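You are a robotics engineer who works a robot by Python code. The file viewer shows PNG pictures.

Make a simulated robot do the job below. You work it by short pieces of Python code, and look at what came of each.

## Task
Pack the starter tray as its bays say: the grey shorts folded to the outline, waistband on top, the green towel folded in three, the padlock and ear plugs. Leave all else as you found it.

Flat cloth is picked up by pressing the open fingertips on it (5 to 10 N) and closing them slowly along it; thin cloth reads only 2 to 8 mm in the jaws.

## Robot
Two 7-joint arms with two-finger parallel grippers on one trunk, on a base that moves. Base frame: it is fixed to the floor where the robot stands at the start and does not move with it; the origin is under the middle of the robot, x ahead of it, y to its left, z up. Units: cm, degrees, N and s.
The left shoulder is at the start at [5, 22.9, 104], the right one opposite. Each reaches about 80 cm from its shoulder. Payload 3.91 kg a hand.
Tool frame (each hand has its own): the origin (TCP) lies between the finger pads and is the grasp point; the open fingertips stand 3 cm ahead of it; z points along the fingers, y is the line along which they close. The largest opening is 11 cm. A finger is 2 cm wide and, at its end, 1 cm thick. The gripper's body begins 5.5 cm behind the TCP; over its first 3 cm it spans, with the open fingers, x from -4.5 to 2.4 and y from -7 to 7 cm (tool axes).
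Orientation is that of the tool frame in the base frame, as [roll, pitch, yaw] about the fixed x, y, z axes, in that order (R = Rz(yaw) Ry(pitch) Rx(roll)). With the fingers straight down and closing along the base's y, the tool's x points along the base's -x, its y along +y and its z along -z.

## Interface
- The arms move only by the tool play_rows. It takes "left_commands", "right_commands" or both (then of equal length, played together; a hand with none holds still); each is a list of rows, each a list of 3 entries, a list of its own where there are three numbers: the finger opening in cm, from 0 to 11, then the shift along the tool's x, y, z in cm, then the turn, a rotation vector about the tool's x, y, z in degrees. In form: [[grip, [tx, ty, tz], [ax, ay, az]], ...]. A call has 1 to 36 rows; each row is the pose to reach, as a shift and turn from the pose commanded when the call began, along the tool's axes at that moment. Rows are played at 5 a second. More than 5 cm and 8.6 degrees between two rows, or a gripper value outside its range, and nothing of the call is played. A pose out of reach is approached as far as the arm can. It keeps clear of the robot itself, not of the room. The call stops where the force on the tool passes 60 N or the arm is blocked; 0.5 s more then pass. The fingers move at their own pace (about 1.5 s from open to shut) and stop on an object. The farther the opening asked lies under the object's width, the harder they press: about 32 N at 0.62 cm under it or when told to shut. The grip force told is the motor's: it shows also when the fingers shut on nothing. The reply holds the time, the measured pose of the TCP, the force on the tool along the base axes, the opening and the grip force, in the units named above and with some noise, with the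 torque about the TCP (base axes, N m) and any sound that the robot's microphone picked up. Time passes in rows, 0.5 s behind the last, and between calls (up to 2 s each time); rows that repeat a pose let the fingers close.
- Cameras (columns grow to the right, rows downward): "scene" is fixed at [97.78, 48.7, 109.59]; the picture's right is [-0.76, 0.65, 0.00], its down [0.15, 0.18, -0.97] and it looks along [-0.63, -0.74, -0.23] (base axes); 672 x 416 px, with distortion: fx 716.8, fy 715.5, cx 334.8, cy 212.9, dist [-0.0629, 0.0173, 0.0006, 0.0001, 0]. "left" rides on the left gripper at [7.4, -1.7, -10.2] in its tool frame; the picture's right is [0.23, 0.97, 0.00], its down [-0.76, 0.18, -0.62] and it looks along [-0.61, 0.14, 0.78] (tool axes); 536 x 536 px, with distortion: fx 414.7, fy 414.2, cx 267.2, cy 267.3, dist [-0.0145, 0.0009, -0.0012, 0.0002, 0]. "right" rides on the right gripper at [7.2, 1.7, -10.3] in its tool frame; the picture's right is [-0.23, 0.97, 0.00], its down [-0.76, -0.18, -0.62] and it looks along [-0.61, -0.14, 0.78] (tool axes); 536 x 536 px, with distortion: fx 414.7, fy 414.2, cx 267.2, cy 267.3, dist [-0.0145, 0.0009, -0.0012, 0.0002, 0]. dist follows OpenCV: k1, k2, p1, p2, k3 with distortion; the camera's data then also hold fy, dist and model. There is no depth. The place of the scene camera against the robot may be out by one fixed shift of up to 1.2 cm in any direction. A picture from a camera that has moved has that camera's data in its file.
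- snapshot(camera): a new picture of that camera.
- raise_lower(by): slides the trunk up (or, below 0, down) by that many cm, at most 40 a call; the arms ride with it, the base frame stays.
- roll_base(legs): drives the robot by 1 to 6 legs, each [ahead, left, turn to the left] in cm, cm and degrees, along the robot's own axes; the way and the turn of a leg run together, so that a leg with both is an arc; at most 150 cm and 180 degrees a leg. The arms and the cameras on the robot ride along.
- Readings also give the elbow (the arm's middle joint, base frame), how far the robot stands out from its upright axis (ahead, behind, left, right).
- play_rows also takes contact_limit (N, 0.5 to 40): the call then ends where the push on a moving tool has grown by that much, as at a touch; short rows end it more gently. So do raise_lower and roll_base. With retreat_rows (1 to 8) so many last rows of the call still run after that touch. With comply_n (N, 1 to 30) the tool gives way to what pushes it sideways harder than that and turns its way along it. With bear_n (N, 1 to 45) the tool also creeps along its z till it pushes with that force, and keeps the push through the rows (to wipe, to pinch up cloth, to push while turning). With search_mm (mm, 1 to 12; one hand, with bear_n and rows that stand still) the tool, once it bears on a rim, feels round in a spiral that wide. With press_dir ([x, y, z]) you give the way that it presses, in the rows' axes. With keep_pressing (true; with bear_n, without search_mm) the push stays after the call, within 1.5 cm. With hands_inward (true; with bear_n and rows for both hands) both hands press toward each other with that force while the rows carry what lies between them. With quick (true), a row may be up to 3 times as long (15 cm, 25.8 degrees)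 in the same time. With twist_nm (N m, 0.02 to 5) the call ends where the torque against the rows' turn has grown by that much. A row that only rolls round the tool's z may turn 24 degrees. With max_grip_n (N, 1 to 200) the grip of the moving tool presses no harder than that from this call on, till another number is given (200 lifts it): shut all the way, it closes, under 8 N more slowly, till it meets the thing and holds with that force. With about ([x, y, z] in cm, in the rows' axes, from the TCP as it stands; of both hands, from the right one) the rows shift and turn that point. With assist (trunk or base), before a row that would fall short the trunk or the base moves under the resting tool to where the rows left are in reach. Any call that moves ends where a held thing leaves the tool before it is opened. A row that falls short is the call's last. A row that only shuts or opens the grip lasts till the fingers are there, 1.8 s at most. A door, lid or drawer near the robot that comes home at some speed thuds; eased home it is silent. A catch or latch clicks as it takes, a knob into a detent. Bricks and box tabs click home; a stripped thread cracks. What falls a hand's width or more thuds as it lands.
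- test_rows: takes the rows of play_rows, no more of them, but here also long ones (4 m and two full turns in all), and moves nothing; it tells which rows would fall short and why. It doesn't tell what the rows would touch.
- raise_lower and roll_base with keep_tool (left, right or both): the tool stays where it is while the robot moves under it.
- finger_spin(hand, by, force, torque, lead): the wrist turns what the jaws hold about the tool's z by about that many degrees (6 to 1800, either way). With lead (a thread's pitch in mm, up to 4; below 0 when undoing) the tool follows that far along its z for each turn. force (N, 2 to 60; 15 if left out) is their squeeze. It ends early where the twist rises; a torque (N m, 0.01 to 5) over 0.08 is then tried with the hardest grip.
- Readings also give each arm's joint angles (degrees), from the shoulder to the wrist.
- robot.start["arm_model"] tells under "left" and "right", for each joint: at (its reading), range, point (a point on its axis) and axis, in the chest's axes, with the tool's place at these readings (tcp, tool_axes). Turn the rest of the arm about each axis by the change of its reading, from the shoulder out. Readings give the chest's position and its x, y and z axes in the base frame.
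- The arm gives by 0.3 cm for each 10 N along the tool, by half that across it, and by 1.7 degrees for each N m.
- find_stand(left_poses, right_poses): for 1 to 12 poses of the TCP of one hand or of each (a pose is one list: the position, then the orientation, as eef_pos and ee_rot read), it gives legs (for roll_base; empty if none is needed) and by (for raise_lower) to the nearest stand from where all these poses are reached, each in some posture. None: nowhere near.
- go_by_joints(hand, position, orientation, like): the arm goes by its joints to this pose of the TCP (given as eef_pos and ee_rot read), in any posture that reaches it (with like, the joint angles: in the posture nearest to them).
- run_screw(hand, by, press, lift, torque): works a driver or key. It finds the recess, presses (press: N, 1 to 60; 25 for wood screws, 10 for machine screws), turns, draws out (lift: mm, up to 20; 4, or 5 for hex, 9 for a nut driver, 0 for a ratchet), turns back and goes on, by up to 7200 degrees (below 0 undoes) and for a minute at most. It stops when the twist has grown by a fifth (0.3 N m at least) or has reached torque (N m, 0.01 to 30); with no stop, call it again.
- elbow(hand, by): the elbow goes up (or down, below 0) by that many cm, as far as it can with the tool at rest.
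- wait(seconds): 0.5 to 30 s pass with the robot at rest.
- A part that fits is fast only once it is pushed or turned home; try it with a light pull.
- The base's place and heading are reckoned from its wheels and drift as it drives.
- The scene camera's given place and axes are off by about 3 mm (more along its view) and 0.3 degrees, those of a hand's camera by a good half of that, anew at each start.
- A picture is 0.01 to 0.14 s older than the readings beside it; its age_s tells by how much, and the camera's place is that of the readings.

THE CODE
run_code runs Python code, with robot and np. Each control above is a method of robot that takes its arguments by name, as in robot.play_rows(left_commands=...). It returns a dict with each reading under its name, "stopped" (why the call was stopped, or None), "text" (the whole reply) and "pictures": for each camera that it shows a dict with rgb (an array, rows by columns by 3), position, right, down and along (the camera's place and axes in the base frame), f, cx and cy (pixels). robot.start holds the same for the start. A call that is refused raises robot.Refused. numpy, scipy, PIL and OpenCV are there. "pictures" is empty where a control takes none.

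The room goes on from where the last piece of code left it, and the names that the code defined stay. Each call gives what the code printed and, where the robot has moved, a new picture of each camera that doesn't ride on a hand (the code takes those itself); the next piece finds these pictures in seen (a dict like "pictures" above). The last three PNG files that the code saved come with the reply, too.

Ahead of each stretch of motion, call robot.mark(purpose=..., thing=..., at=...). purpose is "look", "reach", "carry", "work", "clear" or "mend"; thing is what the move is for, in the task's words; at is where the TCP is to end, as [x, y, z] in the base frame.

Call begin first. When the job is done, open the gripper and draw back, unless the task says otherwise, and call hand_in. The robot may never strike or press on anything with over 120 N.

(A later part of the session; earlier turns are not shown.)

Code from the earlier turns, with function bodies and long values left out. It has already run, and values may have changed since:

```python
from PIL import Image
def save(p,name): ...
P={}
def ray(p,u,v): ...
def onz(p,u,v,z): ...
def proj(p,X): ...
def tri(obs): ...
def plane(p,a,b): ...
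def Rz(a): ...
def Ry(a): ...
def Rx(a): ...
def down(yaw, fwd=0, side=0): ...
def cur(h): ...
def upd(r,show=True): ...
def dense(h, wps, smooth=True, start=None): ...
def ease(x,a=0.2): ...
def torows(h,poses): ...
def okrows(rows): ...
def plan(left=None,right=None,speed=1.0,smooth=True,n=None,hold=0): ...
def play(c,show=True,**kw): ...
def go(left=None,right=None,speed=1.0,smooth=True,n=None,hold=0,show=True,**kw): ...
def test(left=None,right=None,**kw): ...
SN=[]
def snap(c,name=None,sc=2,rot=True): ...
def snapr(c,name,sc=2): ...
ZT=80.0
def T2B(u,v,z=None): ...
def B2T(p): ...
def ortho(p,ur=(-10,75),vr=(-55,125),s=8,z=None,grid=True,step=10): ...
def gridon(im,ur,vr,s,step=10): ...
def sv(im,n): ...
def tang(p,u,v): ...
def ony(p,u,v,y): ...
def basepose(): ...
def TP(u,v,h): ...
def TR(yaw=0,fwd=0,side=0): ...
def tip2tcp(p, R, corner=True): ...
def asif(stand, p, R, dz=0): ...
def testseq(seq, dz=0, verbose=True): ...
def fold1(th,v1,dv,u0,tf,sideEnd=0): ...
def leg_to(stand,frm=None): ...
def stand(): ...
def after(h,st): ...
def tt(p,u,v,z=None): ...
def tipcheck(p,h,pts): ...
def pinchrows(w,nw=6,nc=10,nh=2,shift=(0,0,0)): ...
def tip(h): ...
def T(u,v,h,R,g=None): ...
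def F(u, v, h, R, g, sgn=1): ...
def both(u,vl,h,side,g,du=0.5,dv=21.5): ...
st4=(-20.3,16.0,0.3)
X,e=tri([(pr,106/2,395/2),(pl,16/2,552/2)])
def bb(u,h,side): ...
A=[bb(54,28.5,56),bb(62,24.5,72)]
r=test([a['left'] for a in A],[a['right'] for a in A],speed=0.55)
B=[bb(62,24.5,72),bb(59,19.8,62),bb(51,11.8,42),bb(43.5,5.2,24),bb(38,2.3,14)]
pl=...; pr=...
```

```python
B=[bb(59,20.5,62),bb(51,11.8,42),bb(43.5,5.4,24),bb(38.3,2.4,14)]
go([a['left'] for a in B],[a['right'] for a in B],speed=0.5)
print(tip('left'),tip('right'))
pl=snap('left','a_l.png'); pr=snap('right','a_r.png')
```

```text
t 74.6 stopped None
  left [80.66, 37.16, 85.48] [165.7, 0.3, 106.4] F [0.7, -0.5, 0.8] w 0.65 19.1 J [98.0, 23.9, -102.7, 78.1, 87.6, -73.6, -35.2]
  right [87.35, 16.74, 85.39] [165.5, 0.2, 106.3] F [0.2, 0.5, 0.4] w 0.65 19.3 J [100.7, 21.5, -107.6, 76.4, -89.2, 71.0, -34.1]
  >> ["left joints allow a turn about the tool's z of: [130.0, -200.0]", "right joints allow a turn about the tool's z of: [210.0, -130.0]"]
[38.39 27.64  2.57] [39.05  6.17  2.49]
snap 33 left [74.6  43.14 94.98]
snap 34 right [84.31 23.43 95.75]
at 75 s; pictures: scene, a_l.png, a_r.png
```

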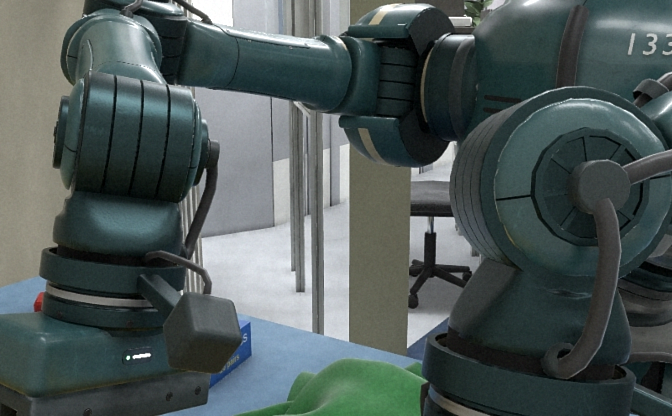

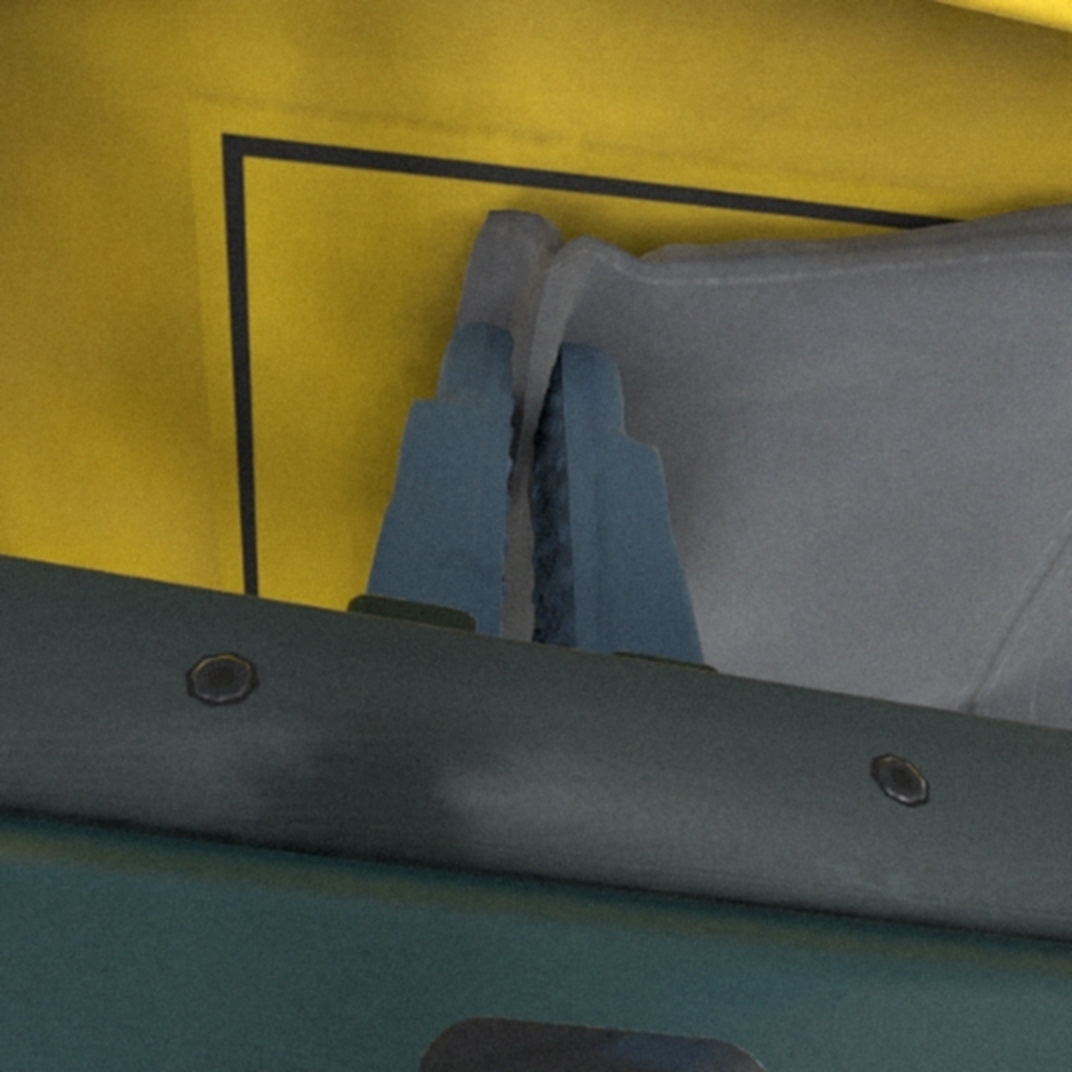

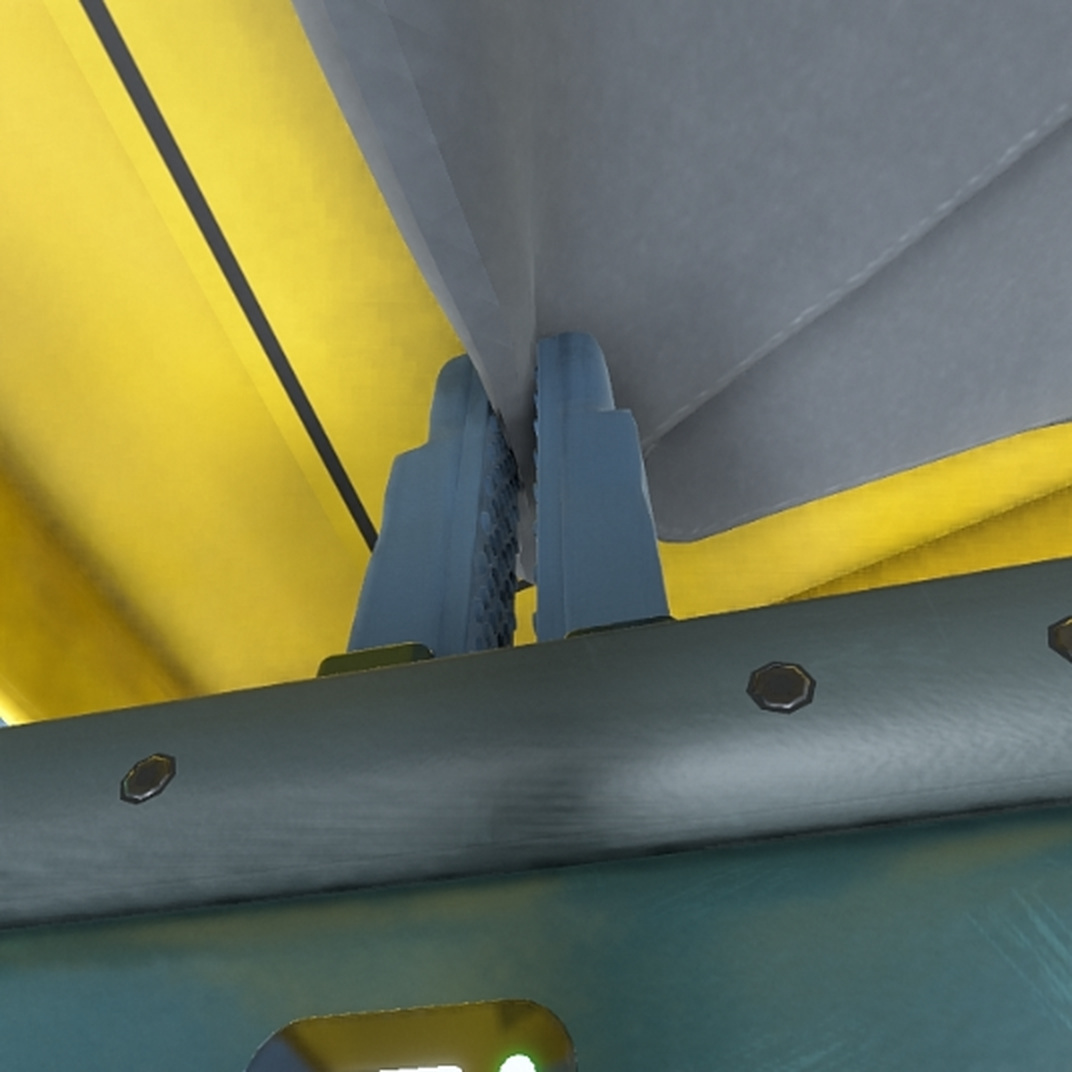

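```python
print('corner',tt(pl,233,145,80.3),'line',tt(pl,930,220,80.3),'edge',tt(pl,800,238,82),tt(pl,1070,205,82.5),'right edge',tt(pr,690,541,80.7),tt(pr,1070,423,80.7),'near line',tt(pr,372,545,80.3),tt(pr,92,0,80.3))
def b2(u,h,side,g): return both(u,27.4,h,side,g,du=0.8,dv=21.5)
seq=[b2(37.7,2.3,14,0),b2(37.1,2.2,14,0),b2(37,2.3,14,1.5),b2(36.9,2.6,14,3),b2(36.7,2.9,14,4),b2(36.3,3.4,14,4.5),b2(35.4,4.8,12,4.5),b2(34.5,7.5,10,5),b2(34,11,7,5.5)]
robot.mark(purpose='carry',thing='grey shorts',at=list(seq[1]['left'][0].round(1)))
play({h+'_commands':torows(h,[s[h] for s in seq[:2]]) for h in ('left','right')},show=False)
robot.mark(purpose='clear',thing='grey shorts',at=list(T(44,31,24,TR(-90))[0].round(1)))
ex=[{'left':T(34+10*k,27.4+3.6*k,11+13*k,TR(-90,0,7*(1-k)),5.5+5.5*k),'right':T(34.8+2*k,5.9+4*k,11+13*k,TR(-90,0,7*(1-k)),5.5+5.5*k)} for k in (0.25,0.5,0.72,0.9,1)]
play({h+'_commands':torows(h,[s[h] for s in seq[2:]+ex]) for h in ('left','right')})
pl=snap('left','a_l.png'); pr=snap('right','a_r.png')
sv(ortho(pl,ur=(25,70),vr=(-10,40),s=18,z=81.2,step=5),'o_l.png')
```

```text
corner [33.2 30.7 80.3] line [46.9 31.4 80.3] edge [42.8 31.2 82. ] [47.7 32.7 82.5] right edge [42.   0.1 80.7] [52.5 -0.5 80.7] near line [34.8  2.8 80.3] [34.5 13.5 80.3]
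t 78.5 stopped None
  left [84.08, 40.98, 104.15] [179.1, 0.2, 106.3] F [-0.2, -0.2, -0.4] w 10.4 0.0 J [109.6, -2.9, -100.8, 11.8, 105.7, -105.8, -75.4]
  right [84.82, 19.38, 105.65] [179.6, -0.3, 106.4] F [0.0, 0.4, 0.2] w 10.47 0.2 J [114.7, 6.1, -97.6, 44.5, -69.2, 103.6, -50.2]
  >> ['left hand out of reach, approached as far as the arm can: row 11 (row 11: the arm is stretched; short by 1.8 cm and 1.0 degrees)', "left joints allow a turn about the tool's z of: [100.0, -250.0]", "right joints allow a turn about the tool's z of: [230.0, -120.0]"]
snap 35 left [ 80.26  47.58 114.35]
snap 36 right [ 84.27  26.72 115.99]
at 78 s; pictures: scene, a_l.png, a_r.png, o_l.png
```

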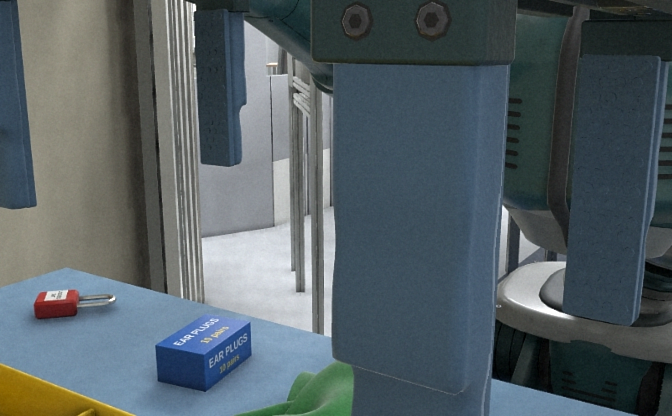

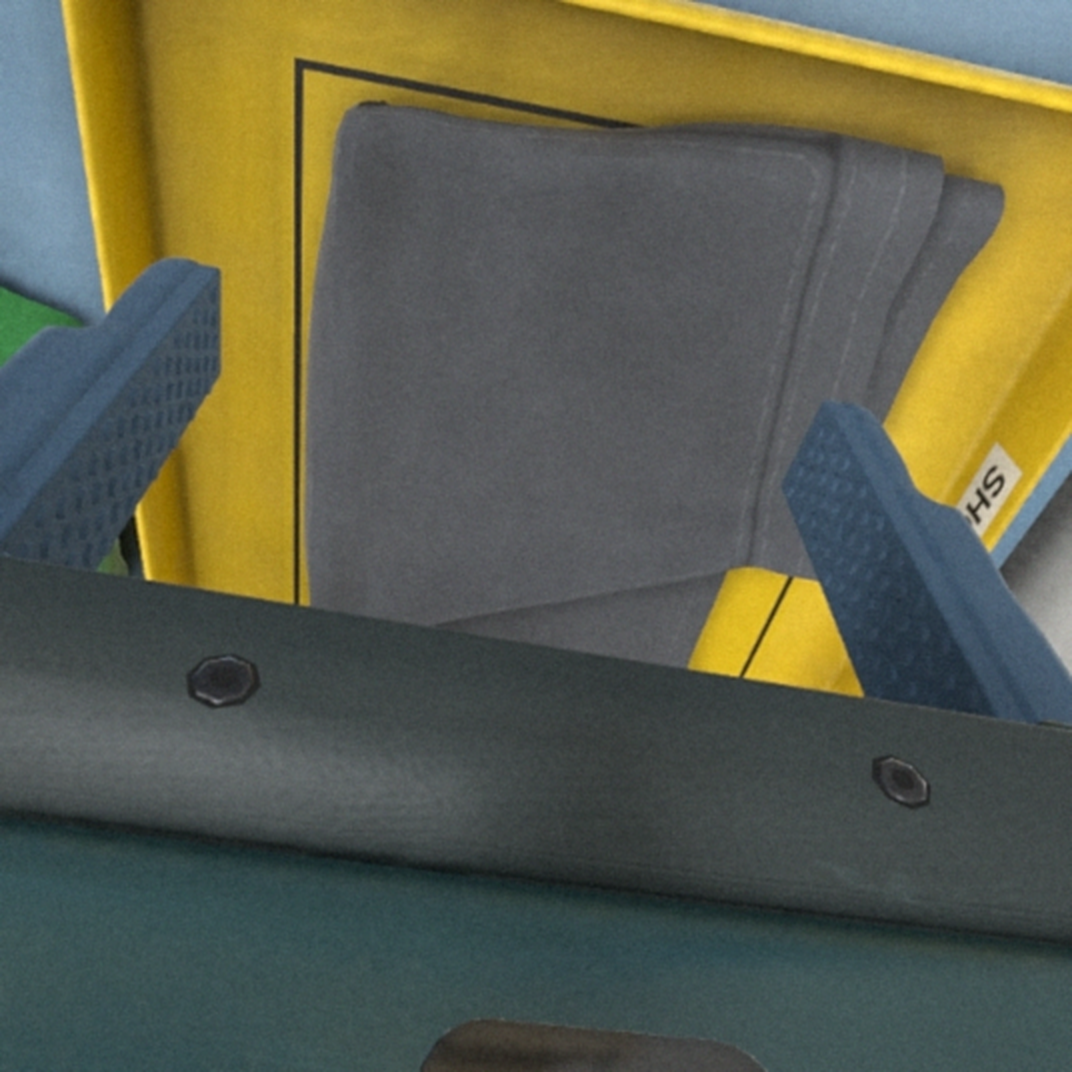

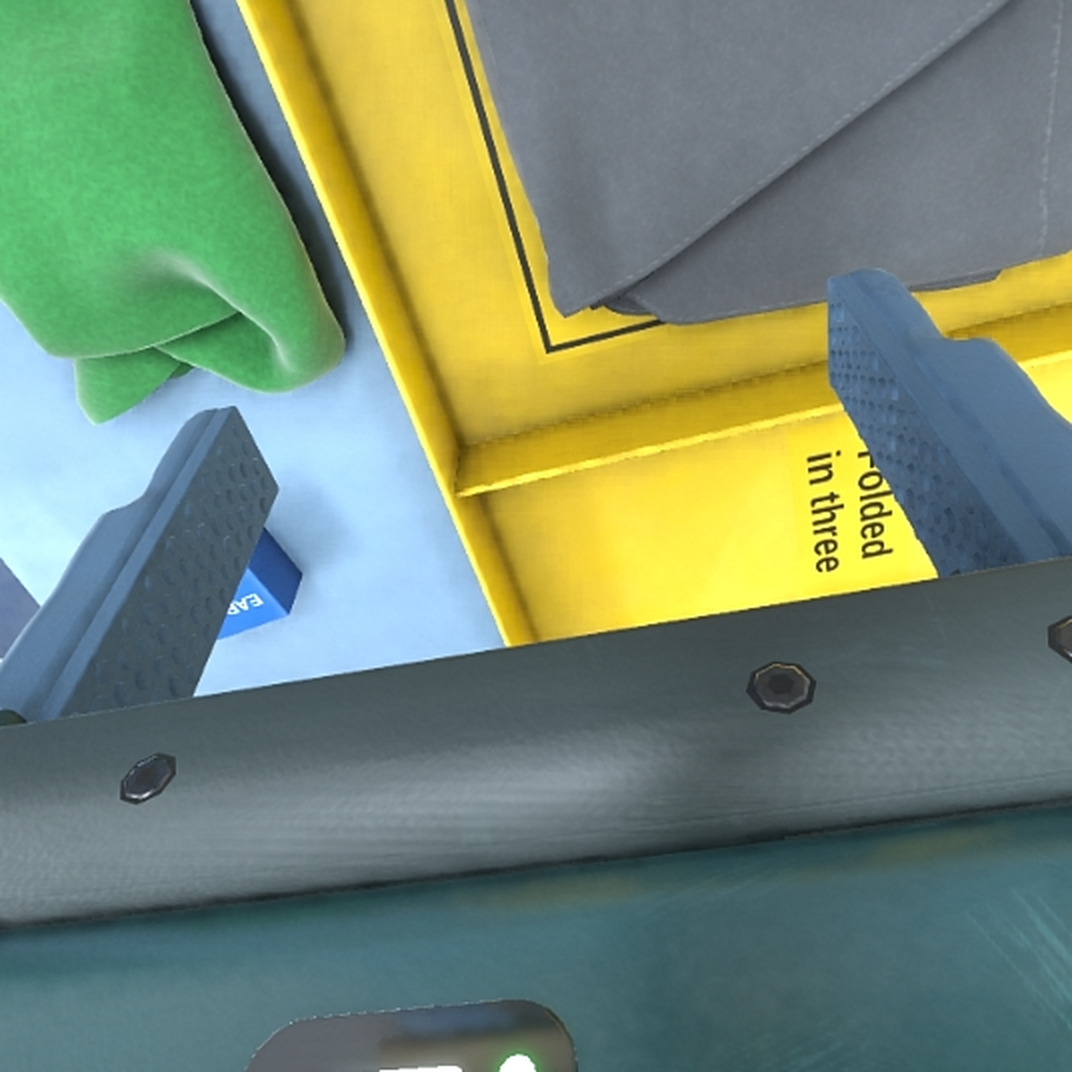

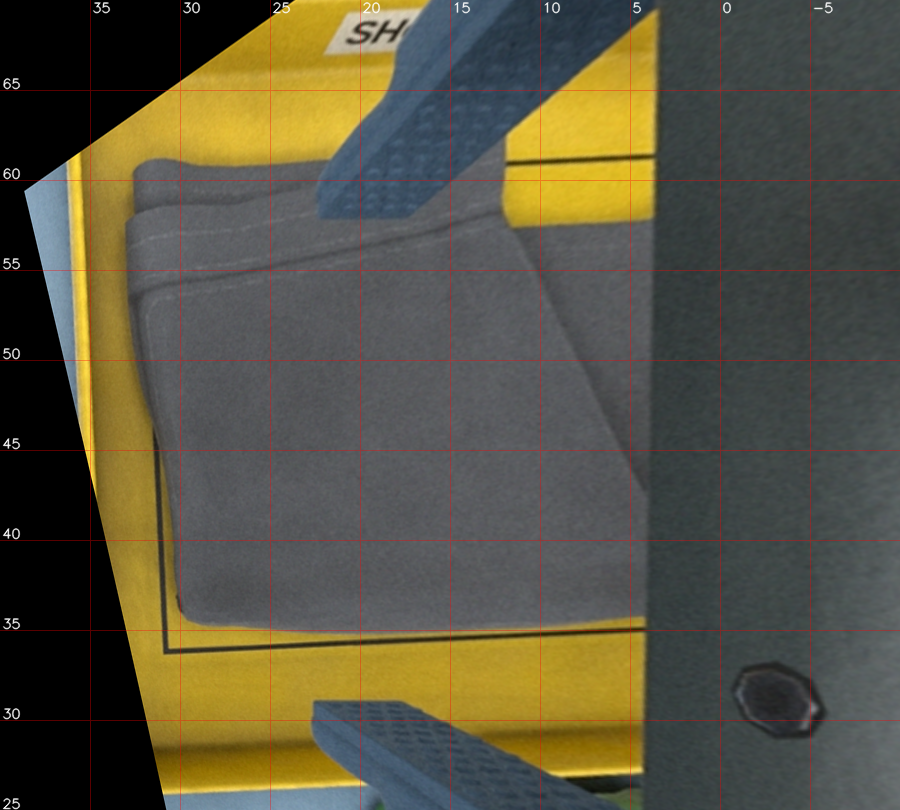

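```python
sv(ortho(pr,ur=(5,70),vr=(-25,25),s=14,z=80.8,step=5),'o_r.png')
def crop(p,box,sc): 
    return np.array(Image.fromarray(p['rgb']).crop(box).resize(((box[2]-box[0])*sc,(box[3]-box[1])*sc),Image.BICUBIC))
sv(crop(SN[1][1],(305,80,505,210),6)[::-1,::-1],'z.png')
sv(crop(P['left'],(125,260,400,345),5)[::-1,::-1],'z2.png')
```

```text
at 78 s; pictures: o_r.png, z.png, z2.png
```

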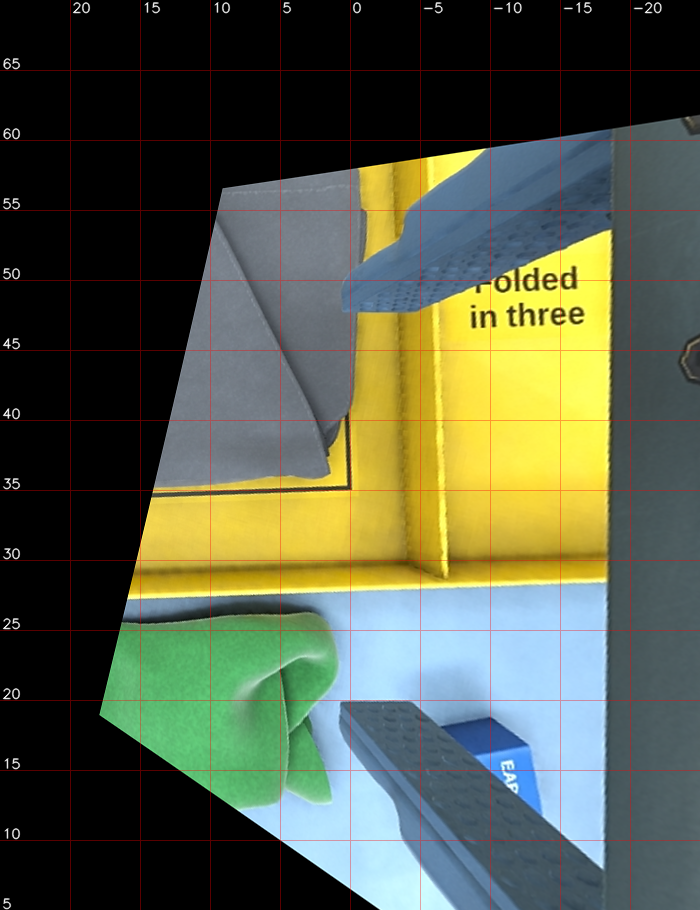

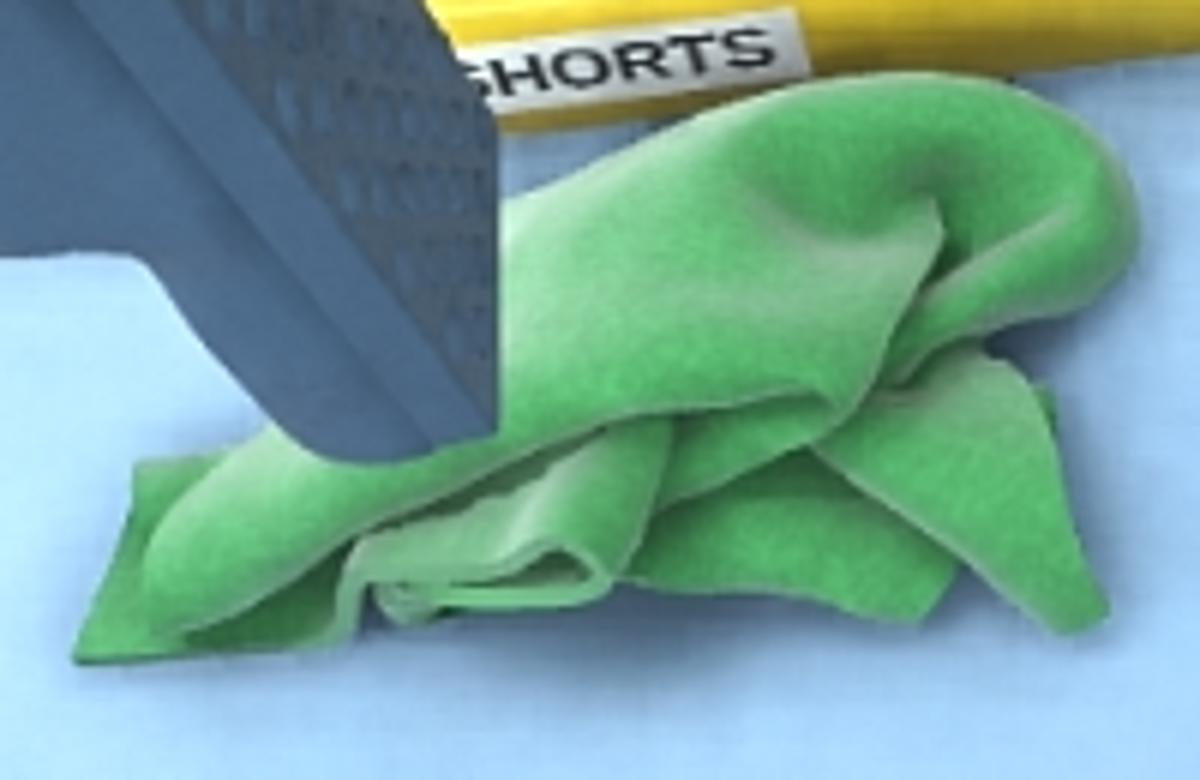

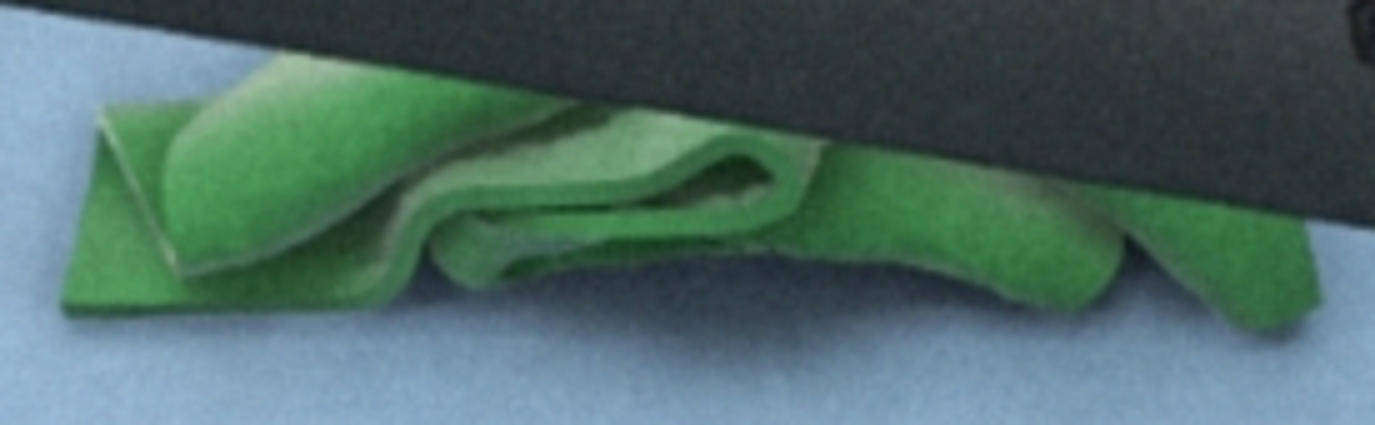

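```python
Lw=[T(20,30,15,TR(-90,10),11)]; Rw=[T(12,8,17,TR(0,0),11)]
r=test(Lw,Rw,speed=0.9)
if 'every row' in r['text']:
    robot.mark(purpose='reach',thing='green towel',at=list(Lw[0][0].round(1)))
    go(Lw,Rw,speed=0.9)
    pl=snap('left','a_l.png'); pr=snap('right','a_r.png')
```

```text
17 rows: every row is in reach
t 82.2 stopped None
  left [62.98, 34.82, 97.97] [179.7, 9.8, 106.5] F [0.1, -0.1, -0.1] w 11.0 0.1 J [111.2, 45.2, -91.9, 110.3, 112.4, -88.1, -24.2]
  right [61.68, 10.95, 99.97] [-179.9, 0.2, -163.5] F [0.1, 0.1, 0.1] w 10.98 0.0 J [112.7, 33.1, -83.6, 119.3, -64.2, 96.7, -90.8]
  >> ["left joints allow a turn about the tool's z of: [150.0, -220.0]", "right joints allow a turn about the tool's z of: [310.0, -80.0]"]
snap 37 left [ 58.79  42.98 106.87]
snap 38 right [ 54.1   10.5  110.23]
at 82 s; pictures: scene, a_l.png, a_r.png
```

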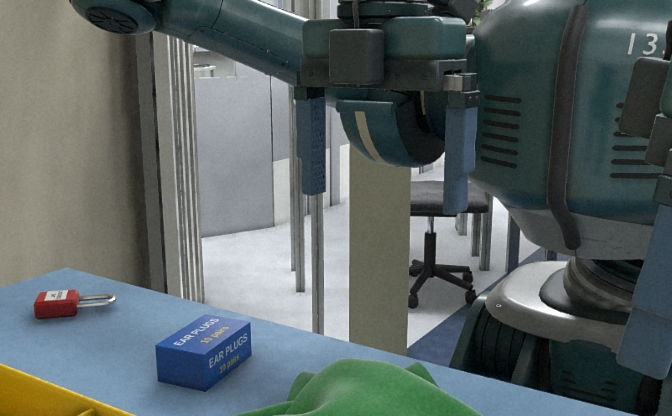

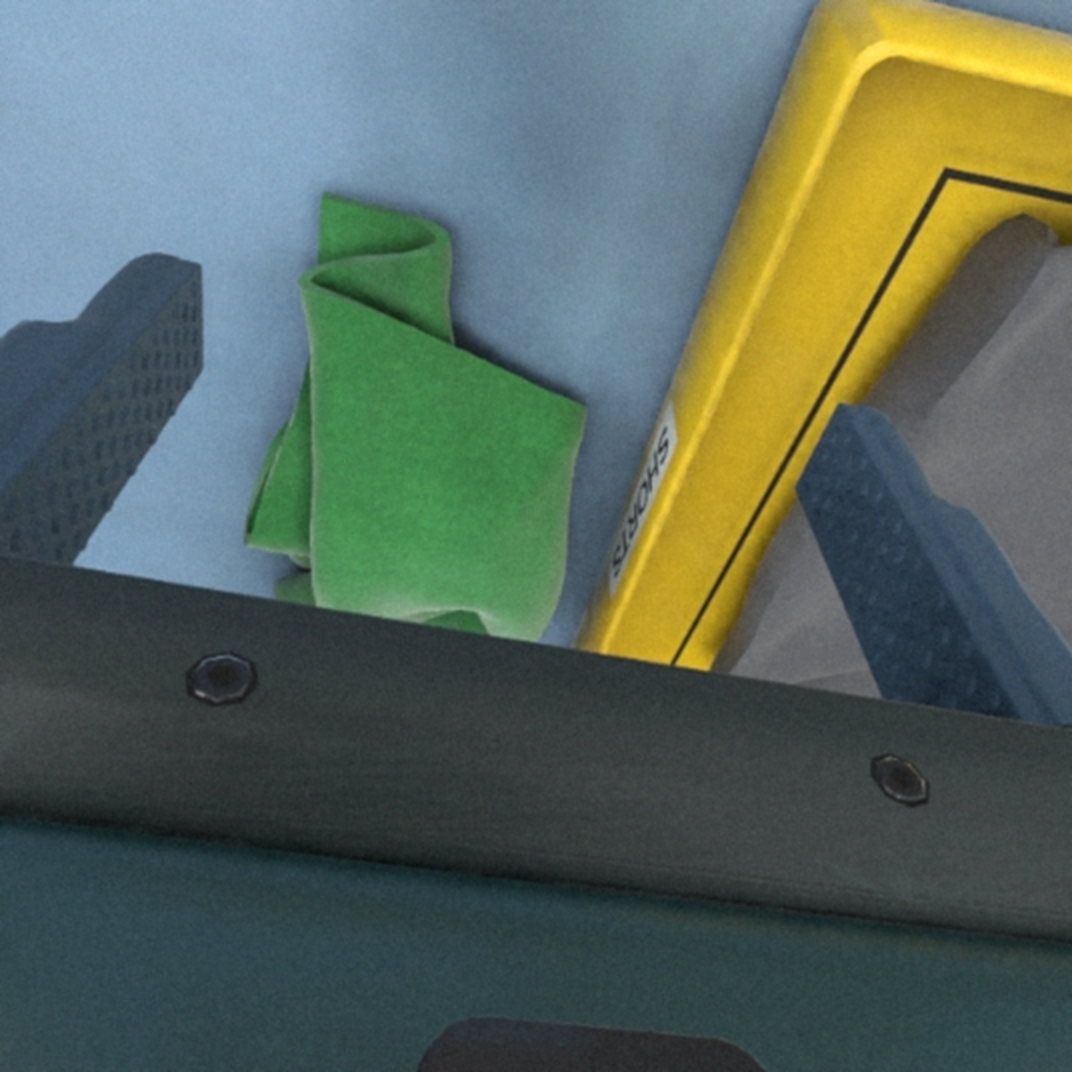

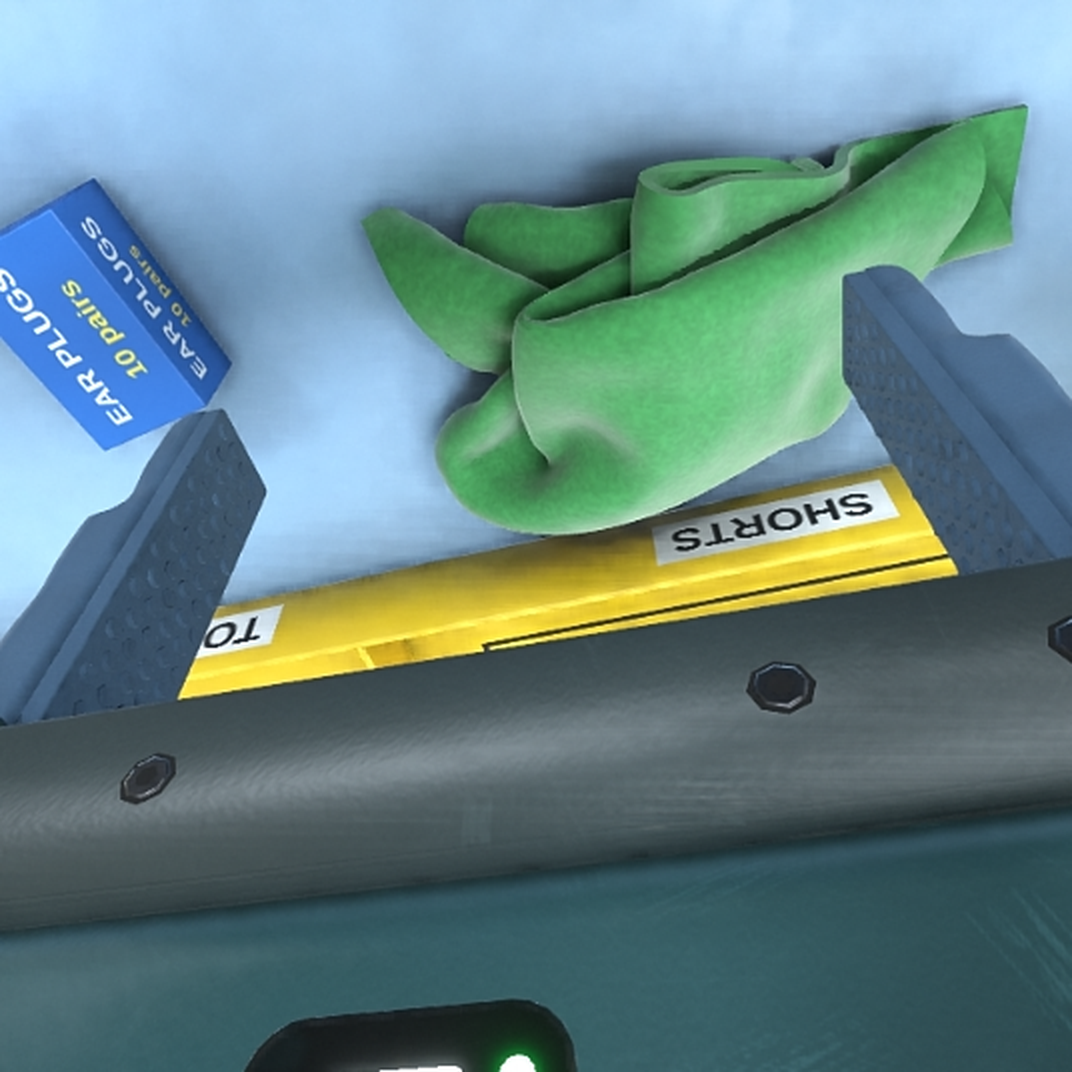

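```python
def tri2(pa,a,pb,b,nm=''):
    X,e=tri([(pa,a[0]/2,a[1]/2),(pb,b[0]/2,b[1]/2)]); q=B2T(X); q[2]-=ZT; print(nm,q.round(1),e); return q
A_=tri2(pl,(325,195),pr,(1027,105),'A')
tri2(pl,(450,235),pr,(1012,240),'f1'); tri2(pl,(303,277),pr,(985,150),'f2'); tri2(pl,(587,406),pr,(815,437),'B'); tri2(pl,(247,543),pr,(640,178),'loop')
for z in (80.3,81,82,83): 
    X=onz(pl,587/2,406/2,z); print(z,B2T(X).round(1),(proj(pr,X)*2).round(),(proj(SN[17][1],X-[0,0,0])*2).round(),(proj(SN[0][1],X)*2).round())
def gam(a,g=0.7): return (255*(a/255.)**g).astype(np.uint8)
def avg(c,n=6):
    ps=[robot.snapshot(camera=c)['pictures'][c] for i in range(n)]; p=dict(ps[-1]); p['rgb']=np.mean([q['rgb'].astype(float) for q in ps],0).round().astype(np.uint8); return p
pa=avg('left')
sv(gam(crop(pa,(110,85,330,330),5)),'z.png'); sv(gam(crop(SN[17][1],(0,30,170,230),6)),'z2.png')
```

```text
A [13.9 24.4 -0.3] [0.44, 0.44]
f1 [18.3 24.2  0.1] [0.46, 0.46]
f2 [13.9 22.3  1.9] [0.77, 0.77]
B [25.3 17.3 -0.6] [0.74, 0.74]
loop [12.  11.1  4.6] [0.27, 0.27]
80.3 [24.5 18.5 80.3] [[855. 407.]] [[146. 417.]] [[226. 196.]]
81 [24.3 19.1 81. ] [[874. 410.]] [[142. 426.]] [[232. 202.]]
82 [24.1 19.9 82. ] [[903. 414.]] [[136. 440.]] [[240. 210.]]
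83 [23.8 20.6 83. ] [[934. 418.]] [[130. 456.]] [[249. 218.]]
at 82 s; pictures: z.png, z2.png
```

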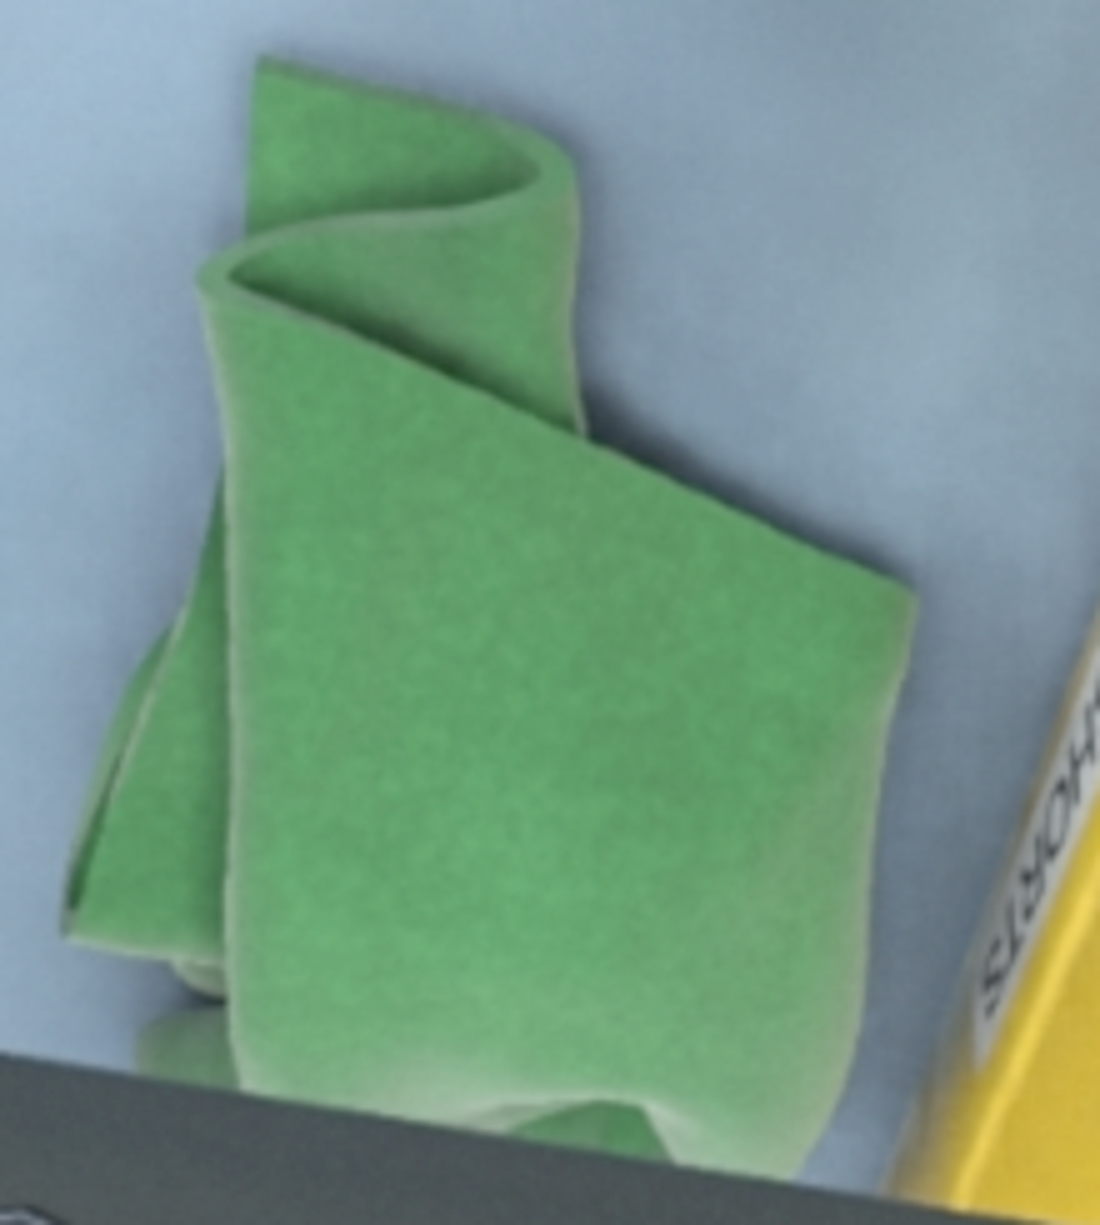

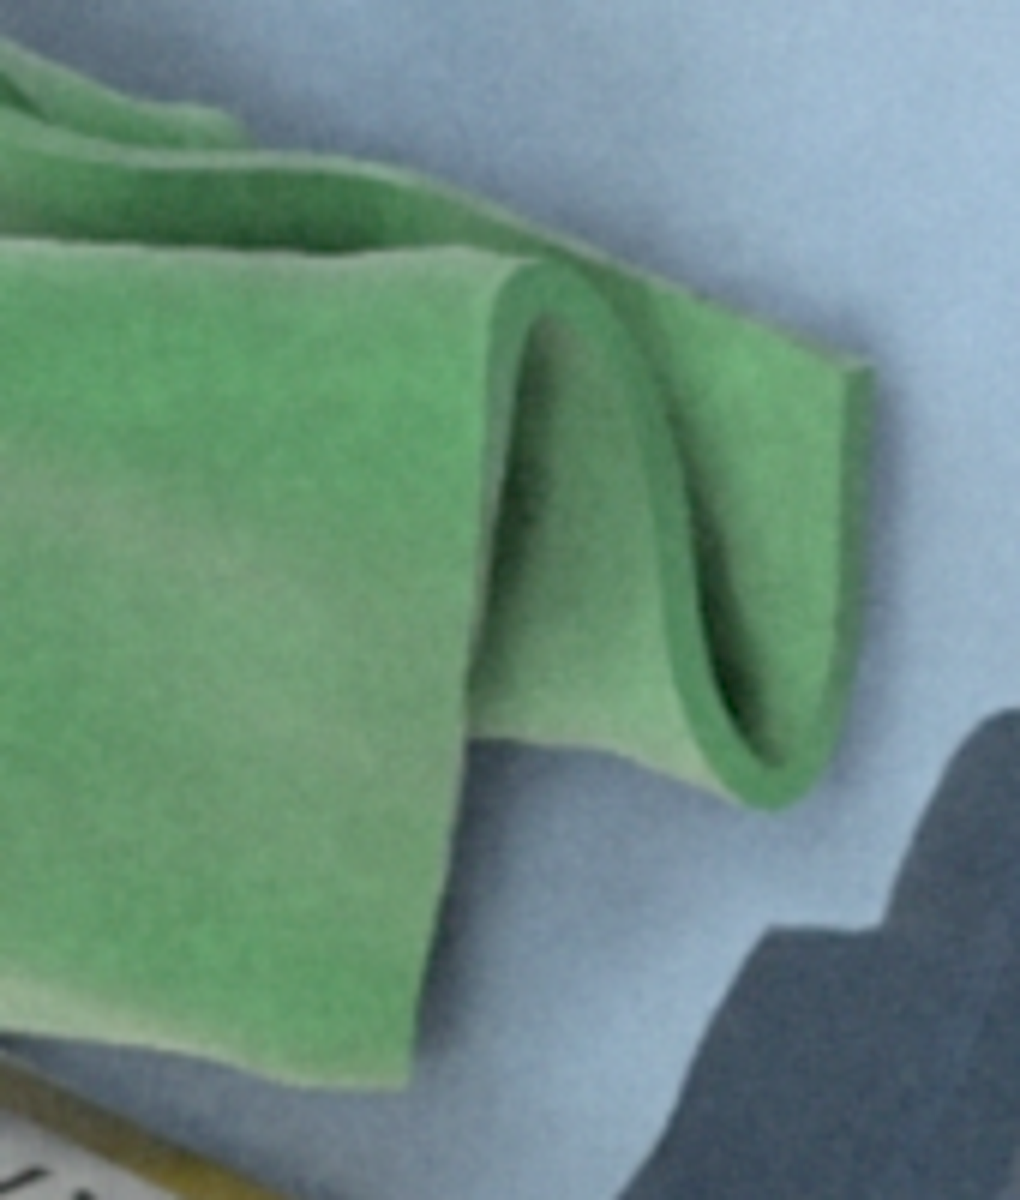

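```python
print('f1 line',tt(pl,450,235,81),tt(pl,455,343,81),tt(pl,455,343,80.5))
Lw=[T(19,34,12,TR(-90,20),4.5)]; Rw=[T(19,14,13,TR(-6,0),5),T(22.7,17.2,7,TR(-10,0),4)]
r=test(Lw,Rw,speed=0.8)
if 'every row' in r['text']:
    robot.mark(purpose='reach',thing='green towel',at=list(Rw[-1][0].round(1)))
    go(Lw,Rw,speed=0.6)
    pl=snap('left','a_l.png'); pr=snap('right','a_r.png')
```

```text
f1 line [17.9 25.  81. ] [18.7 20.7 81. ] [18.7 20.4 80.5]
7 rows: every row is in reach
t 84.6 stopped None
  left [60.64, 38.99, 94.8] [-179.8, 20.1, 106.5] F [0.0, 0.0, -0.2] w 4.44 0.0 J [104.3, 60.1, -90.4, 115.8, 113.1, -81.1, -34.1]
  right [69.17, 22.93, 89.94] [-179.9, -0.1, -173.5] F [-0.1, 0.0, 0.2] w 4.01 0.1 J [101.4, 13.5, -94.8, 92.4, -78.9, 87.6, -91.4]
  >> ["left joints allow a turn about the tool's z of: [140.0, -210.0]", "right joints allow a turn about the tool's z of: [290.0, -80.0]"]
snap 39 left [ 56.15  48.56 101.93]
snap 40 right [ 61.72  23.76 100.25]
at 85 s; pictures: scene, a_l.png, a_r.png
```

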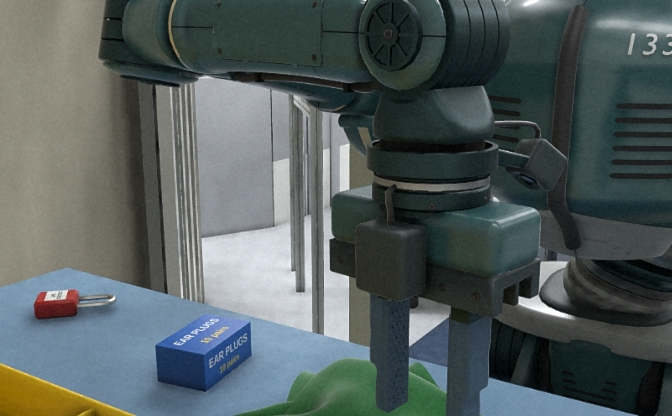

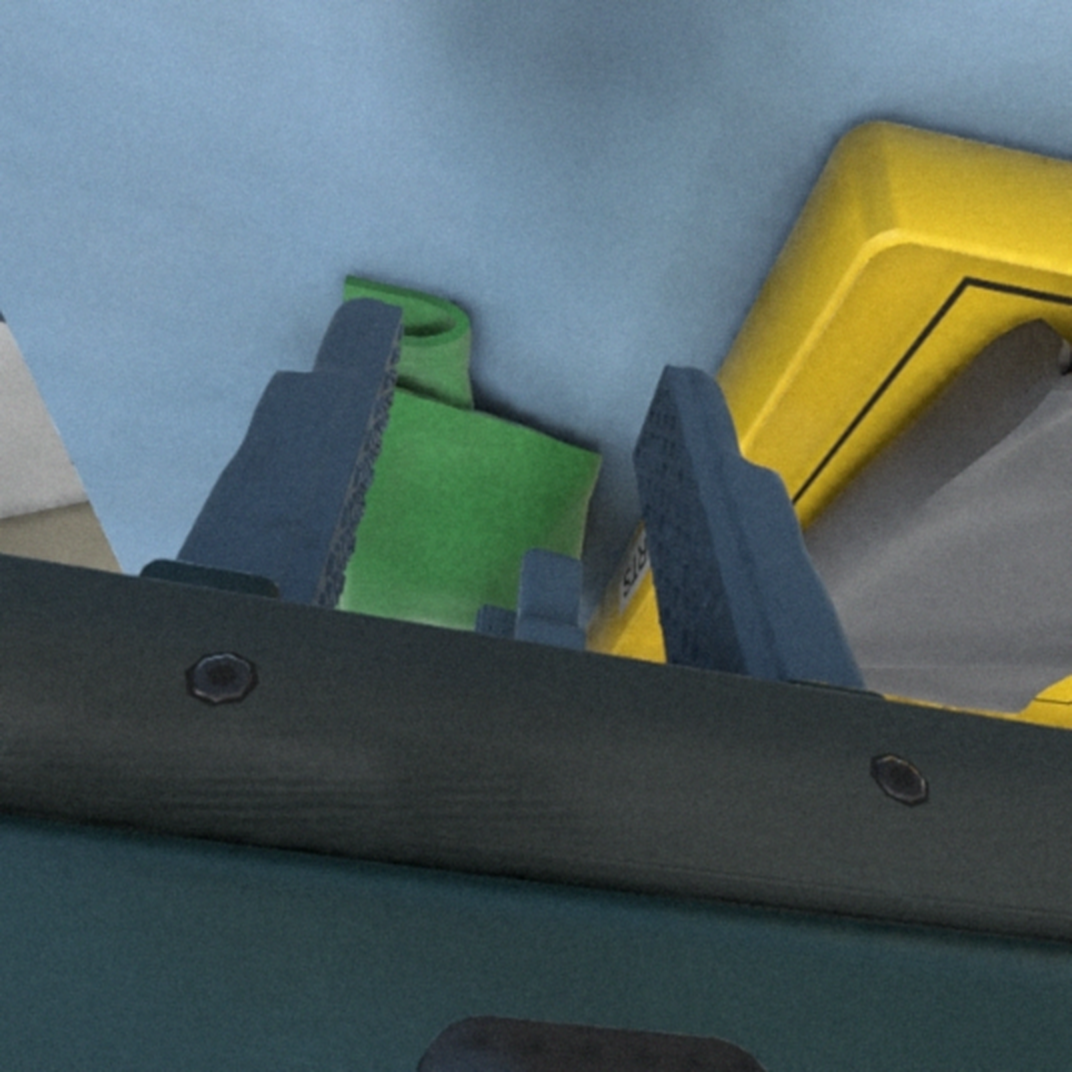

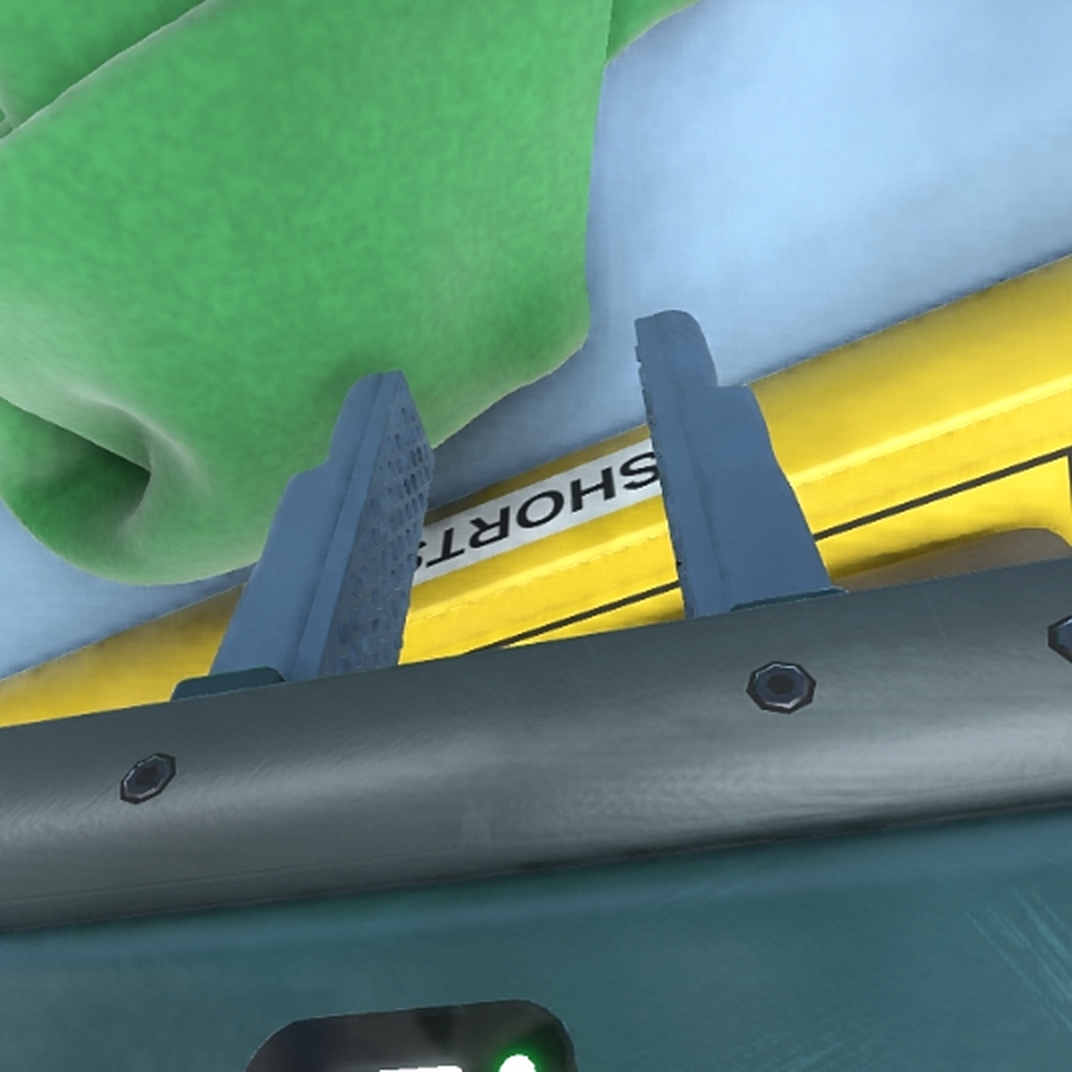

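```python
tri2(pl,(601,455),pr,(585,345),'B'); tri2(pl,(601,455),SN[37][1],(587,406),'B(l-l)'); tri2(pl,(471,408),pr,(606,66),'cross')
print(tt(pr,585,345,80.5),tt(pr,590,250,81),tt(pr,600,100,81.3),tt(pl,601,455,80.5),tt(pl,540,432,81),tt(pl,471,408,81.3))
pa=avg('left');pb=avg('right')
sv(np.hstack([gam(crop(pa,(225,180,325,280),6)),gam(crop(pb,(235,110,335,210),6),1.0)]),'z.png')
```

```text
B [24.8 17.6 -0.1] [0.29, 0.29]
B(l-l) [24.3 18.9  0.8] [0.04, 0.04]
cross [18.8 20.3  1. ] [0.23, 0.23]
[24.9 17.6 80.5] [22.5 18.6 81. ] [19.5 20.  81.3] [24.4 18.5 80.5] [21.5 19.8 81. ] [18.6 20.8 81.3]
at 85 s; pictures: z.png
```

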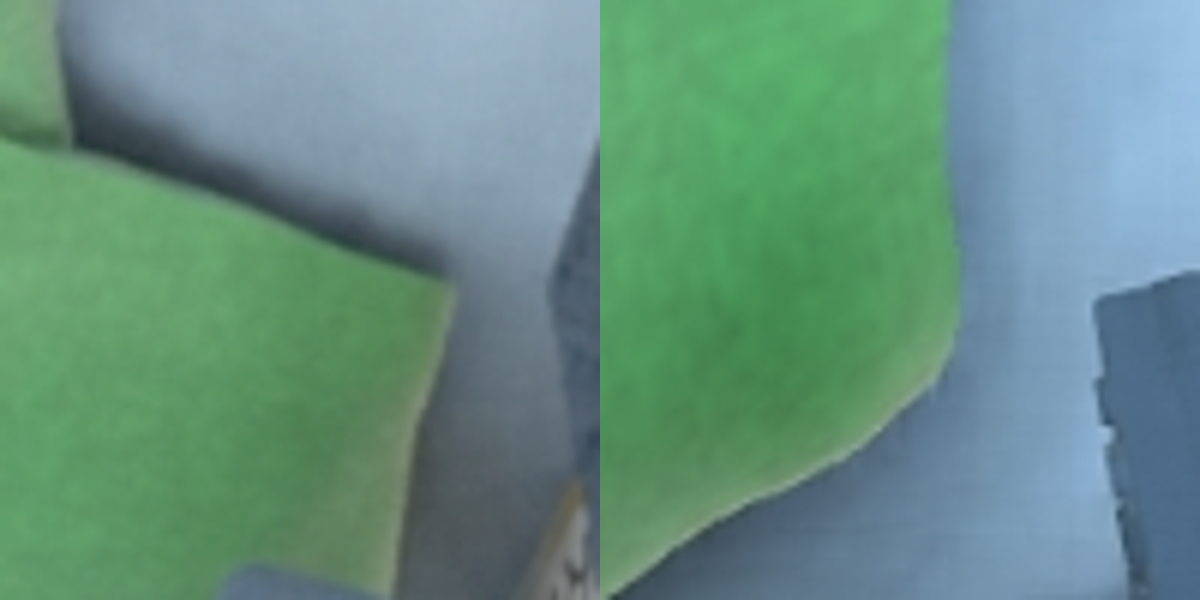

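```python
Rw=[T(22.0,17.5,4,TR(-20,0),4.4),T(22.0,17.5,0.7,TR(-20,0),4.4)]
robot.mark(purpose='reach',thing='green towel',at=list(Rw[-1][0].round(1)))
go(None,Rw,n=7)
print(tip('right'))
pl=snap('left','a_l.png'); pr=snap('right','a_r.png')
```

```text
t 86.3 stopped None
  left [60.65, 38.98, 94.81] [-179.8, 20.1, 106.5] F [-0.1, -0.1, -0.1] w 4.44 0.0 J [104.4, 60.0, -90.3, 115.8, 113.2, -81.1, -34.1]
  right [68.56, 22.96, 83.72] [-179.8, 0.0, 176.4] F [0.3, 0.4, 1.6] w 4.32 0.0 J [97.1, 12.8, -100.5, 94.2, -83.6, 80.8, -79.2]
  >> ["right joints allow a turn about the tool's z of: [280.0, -90.0]"]
[22.03 17.44  0.72]
snap 41 left [ 56.15  48.55 101.94]
snap 42 right [61.33 25.12 94.05]
at 86 s; pictures: scene, a_l.png, a_r.png
```

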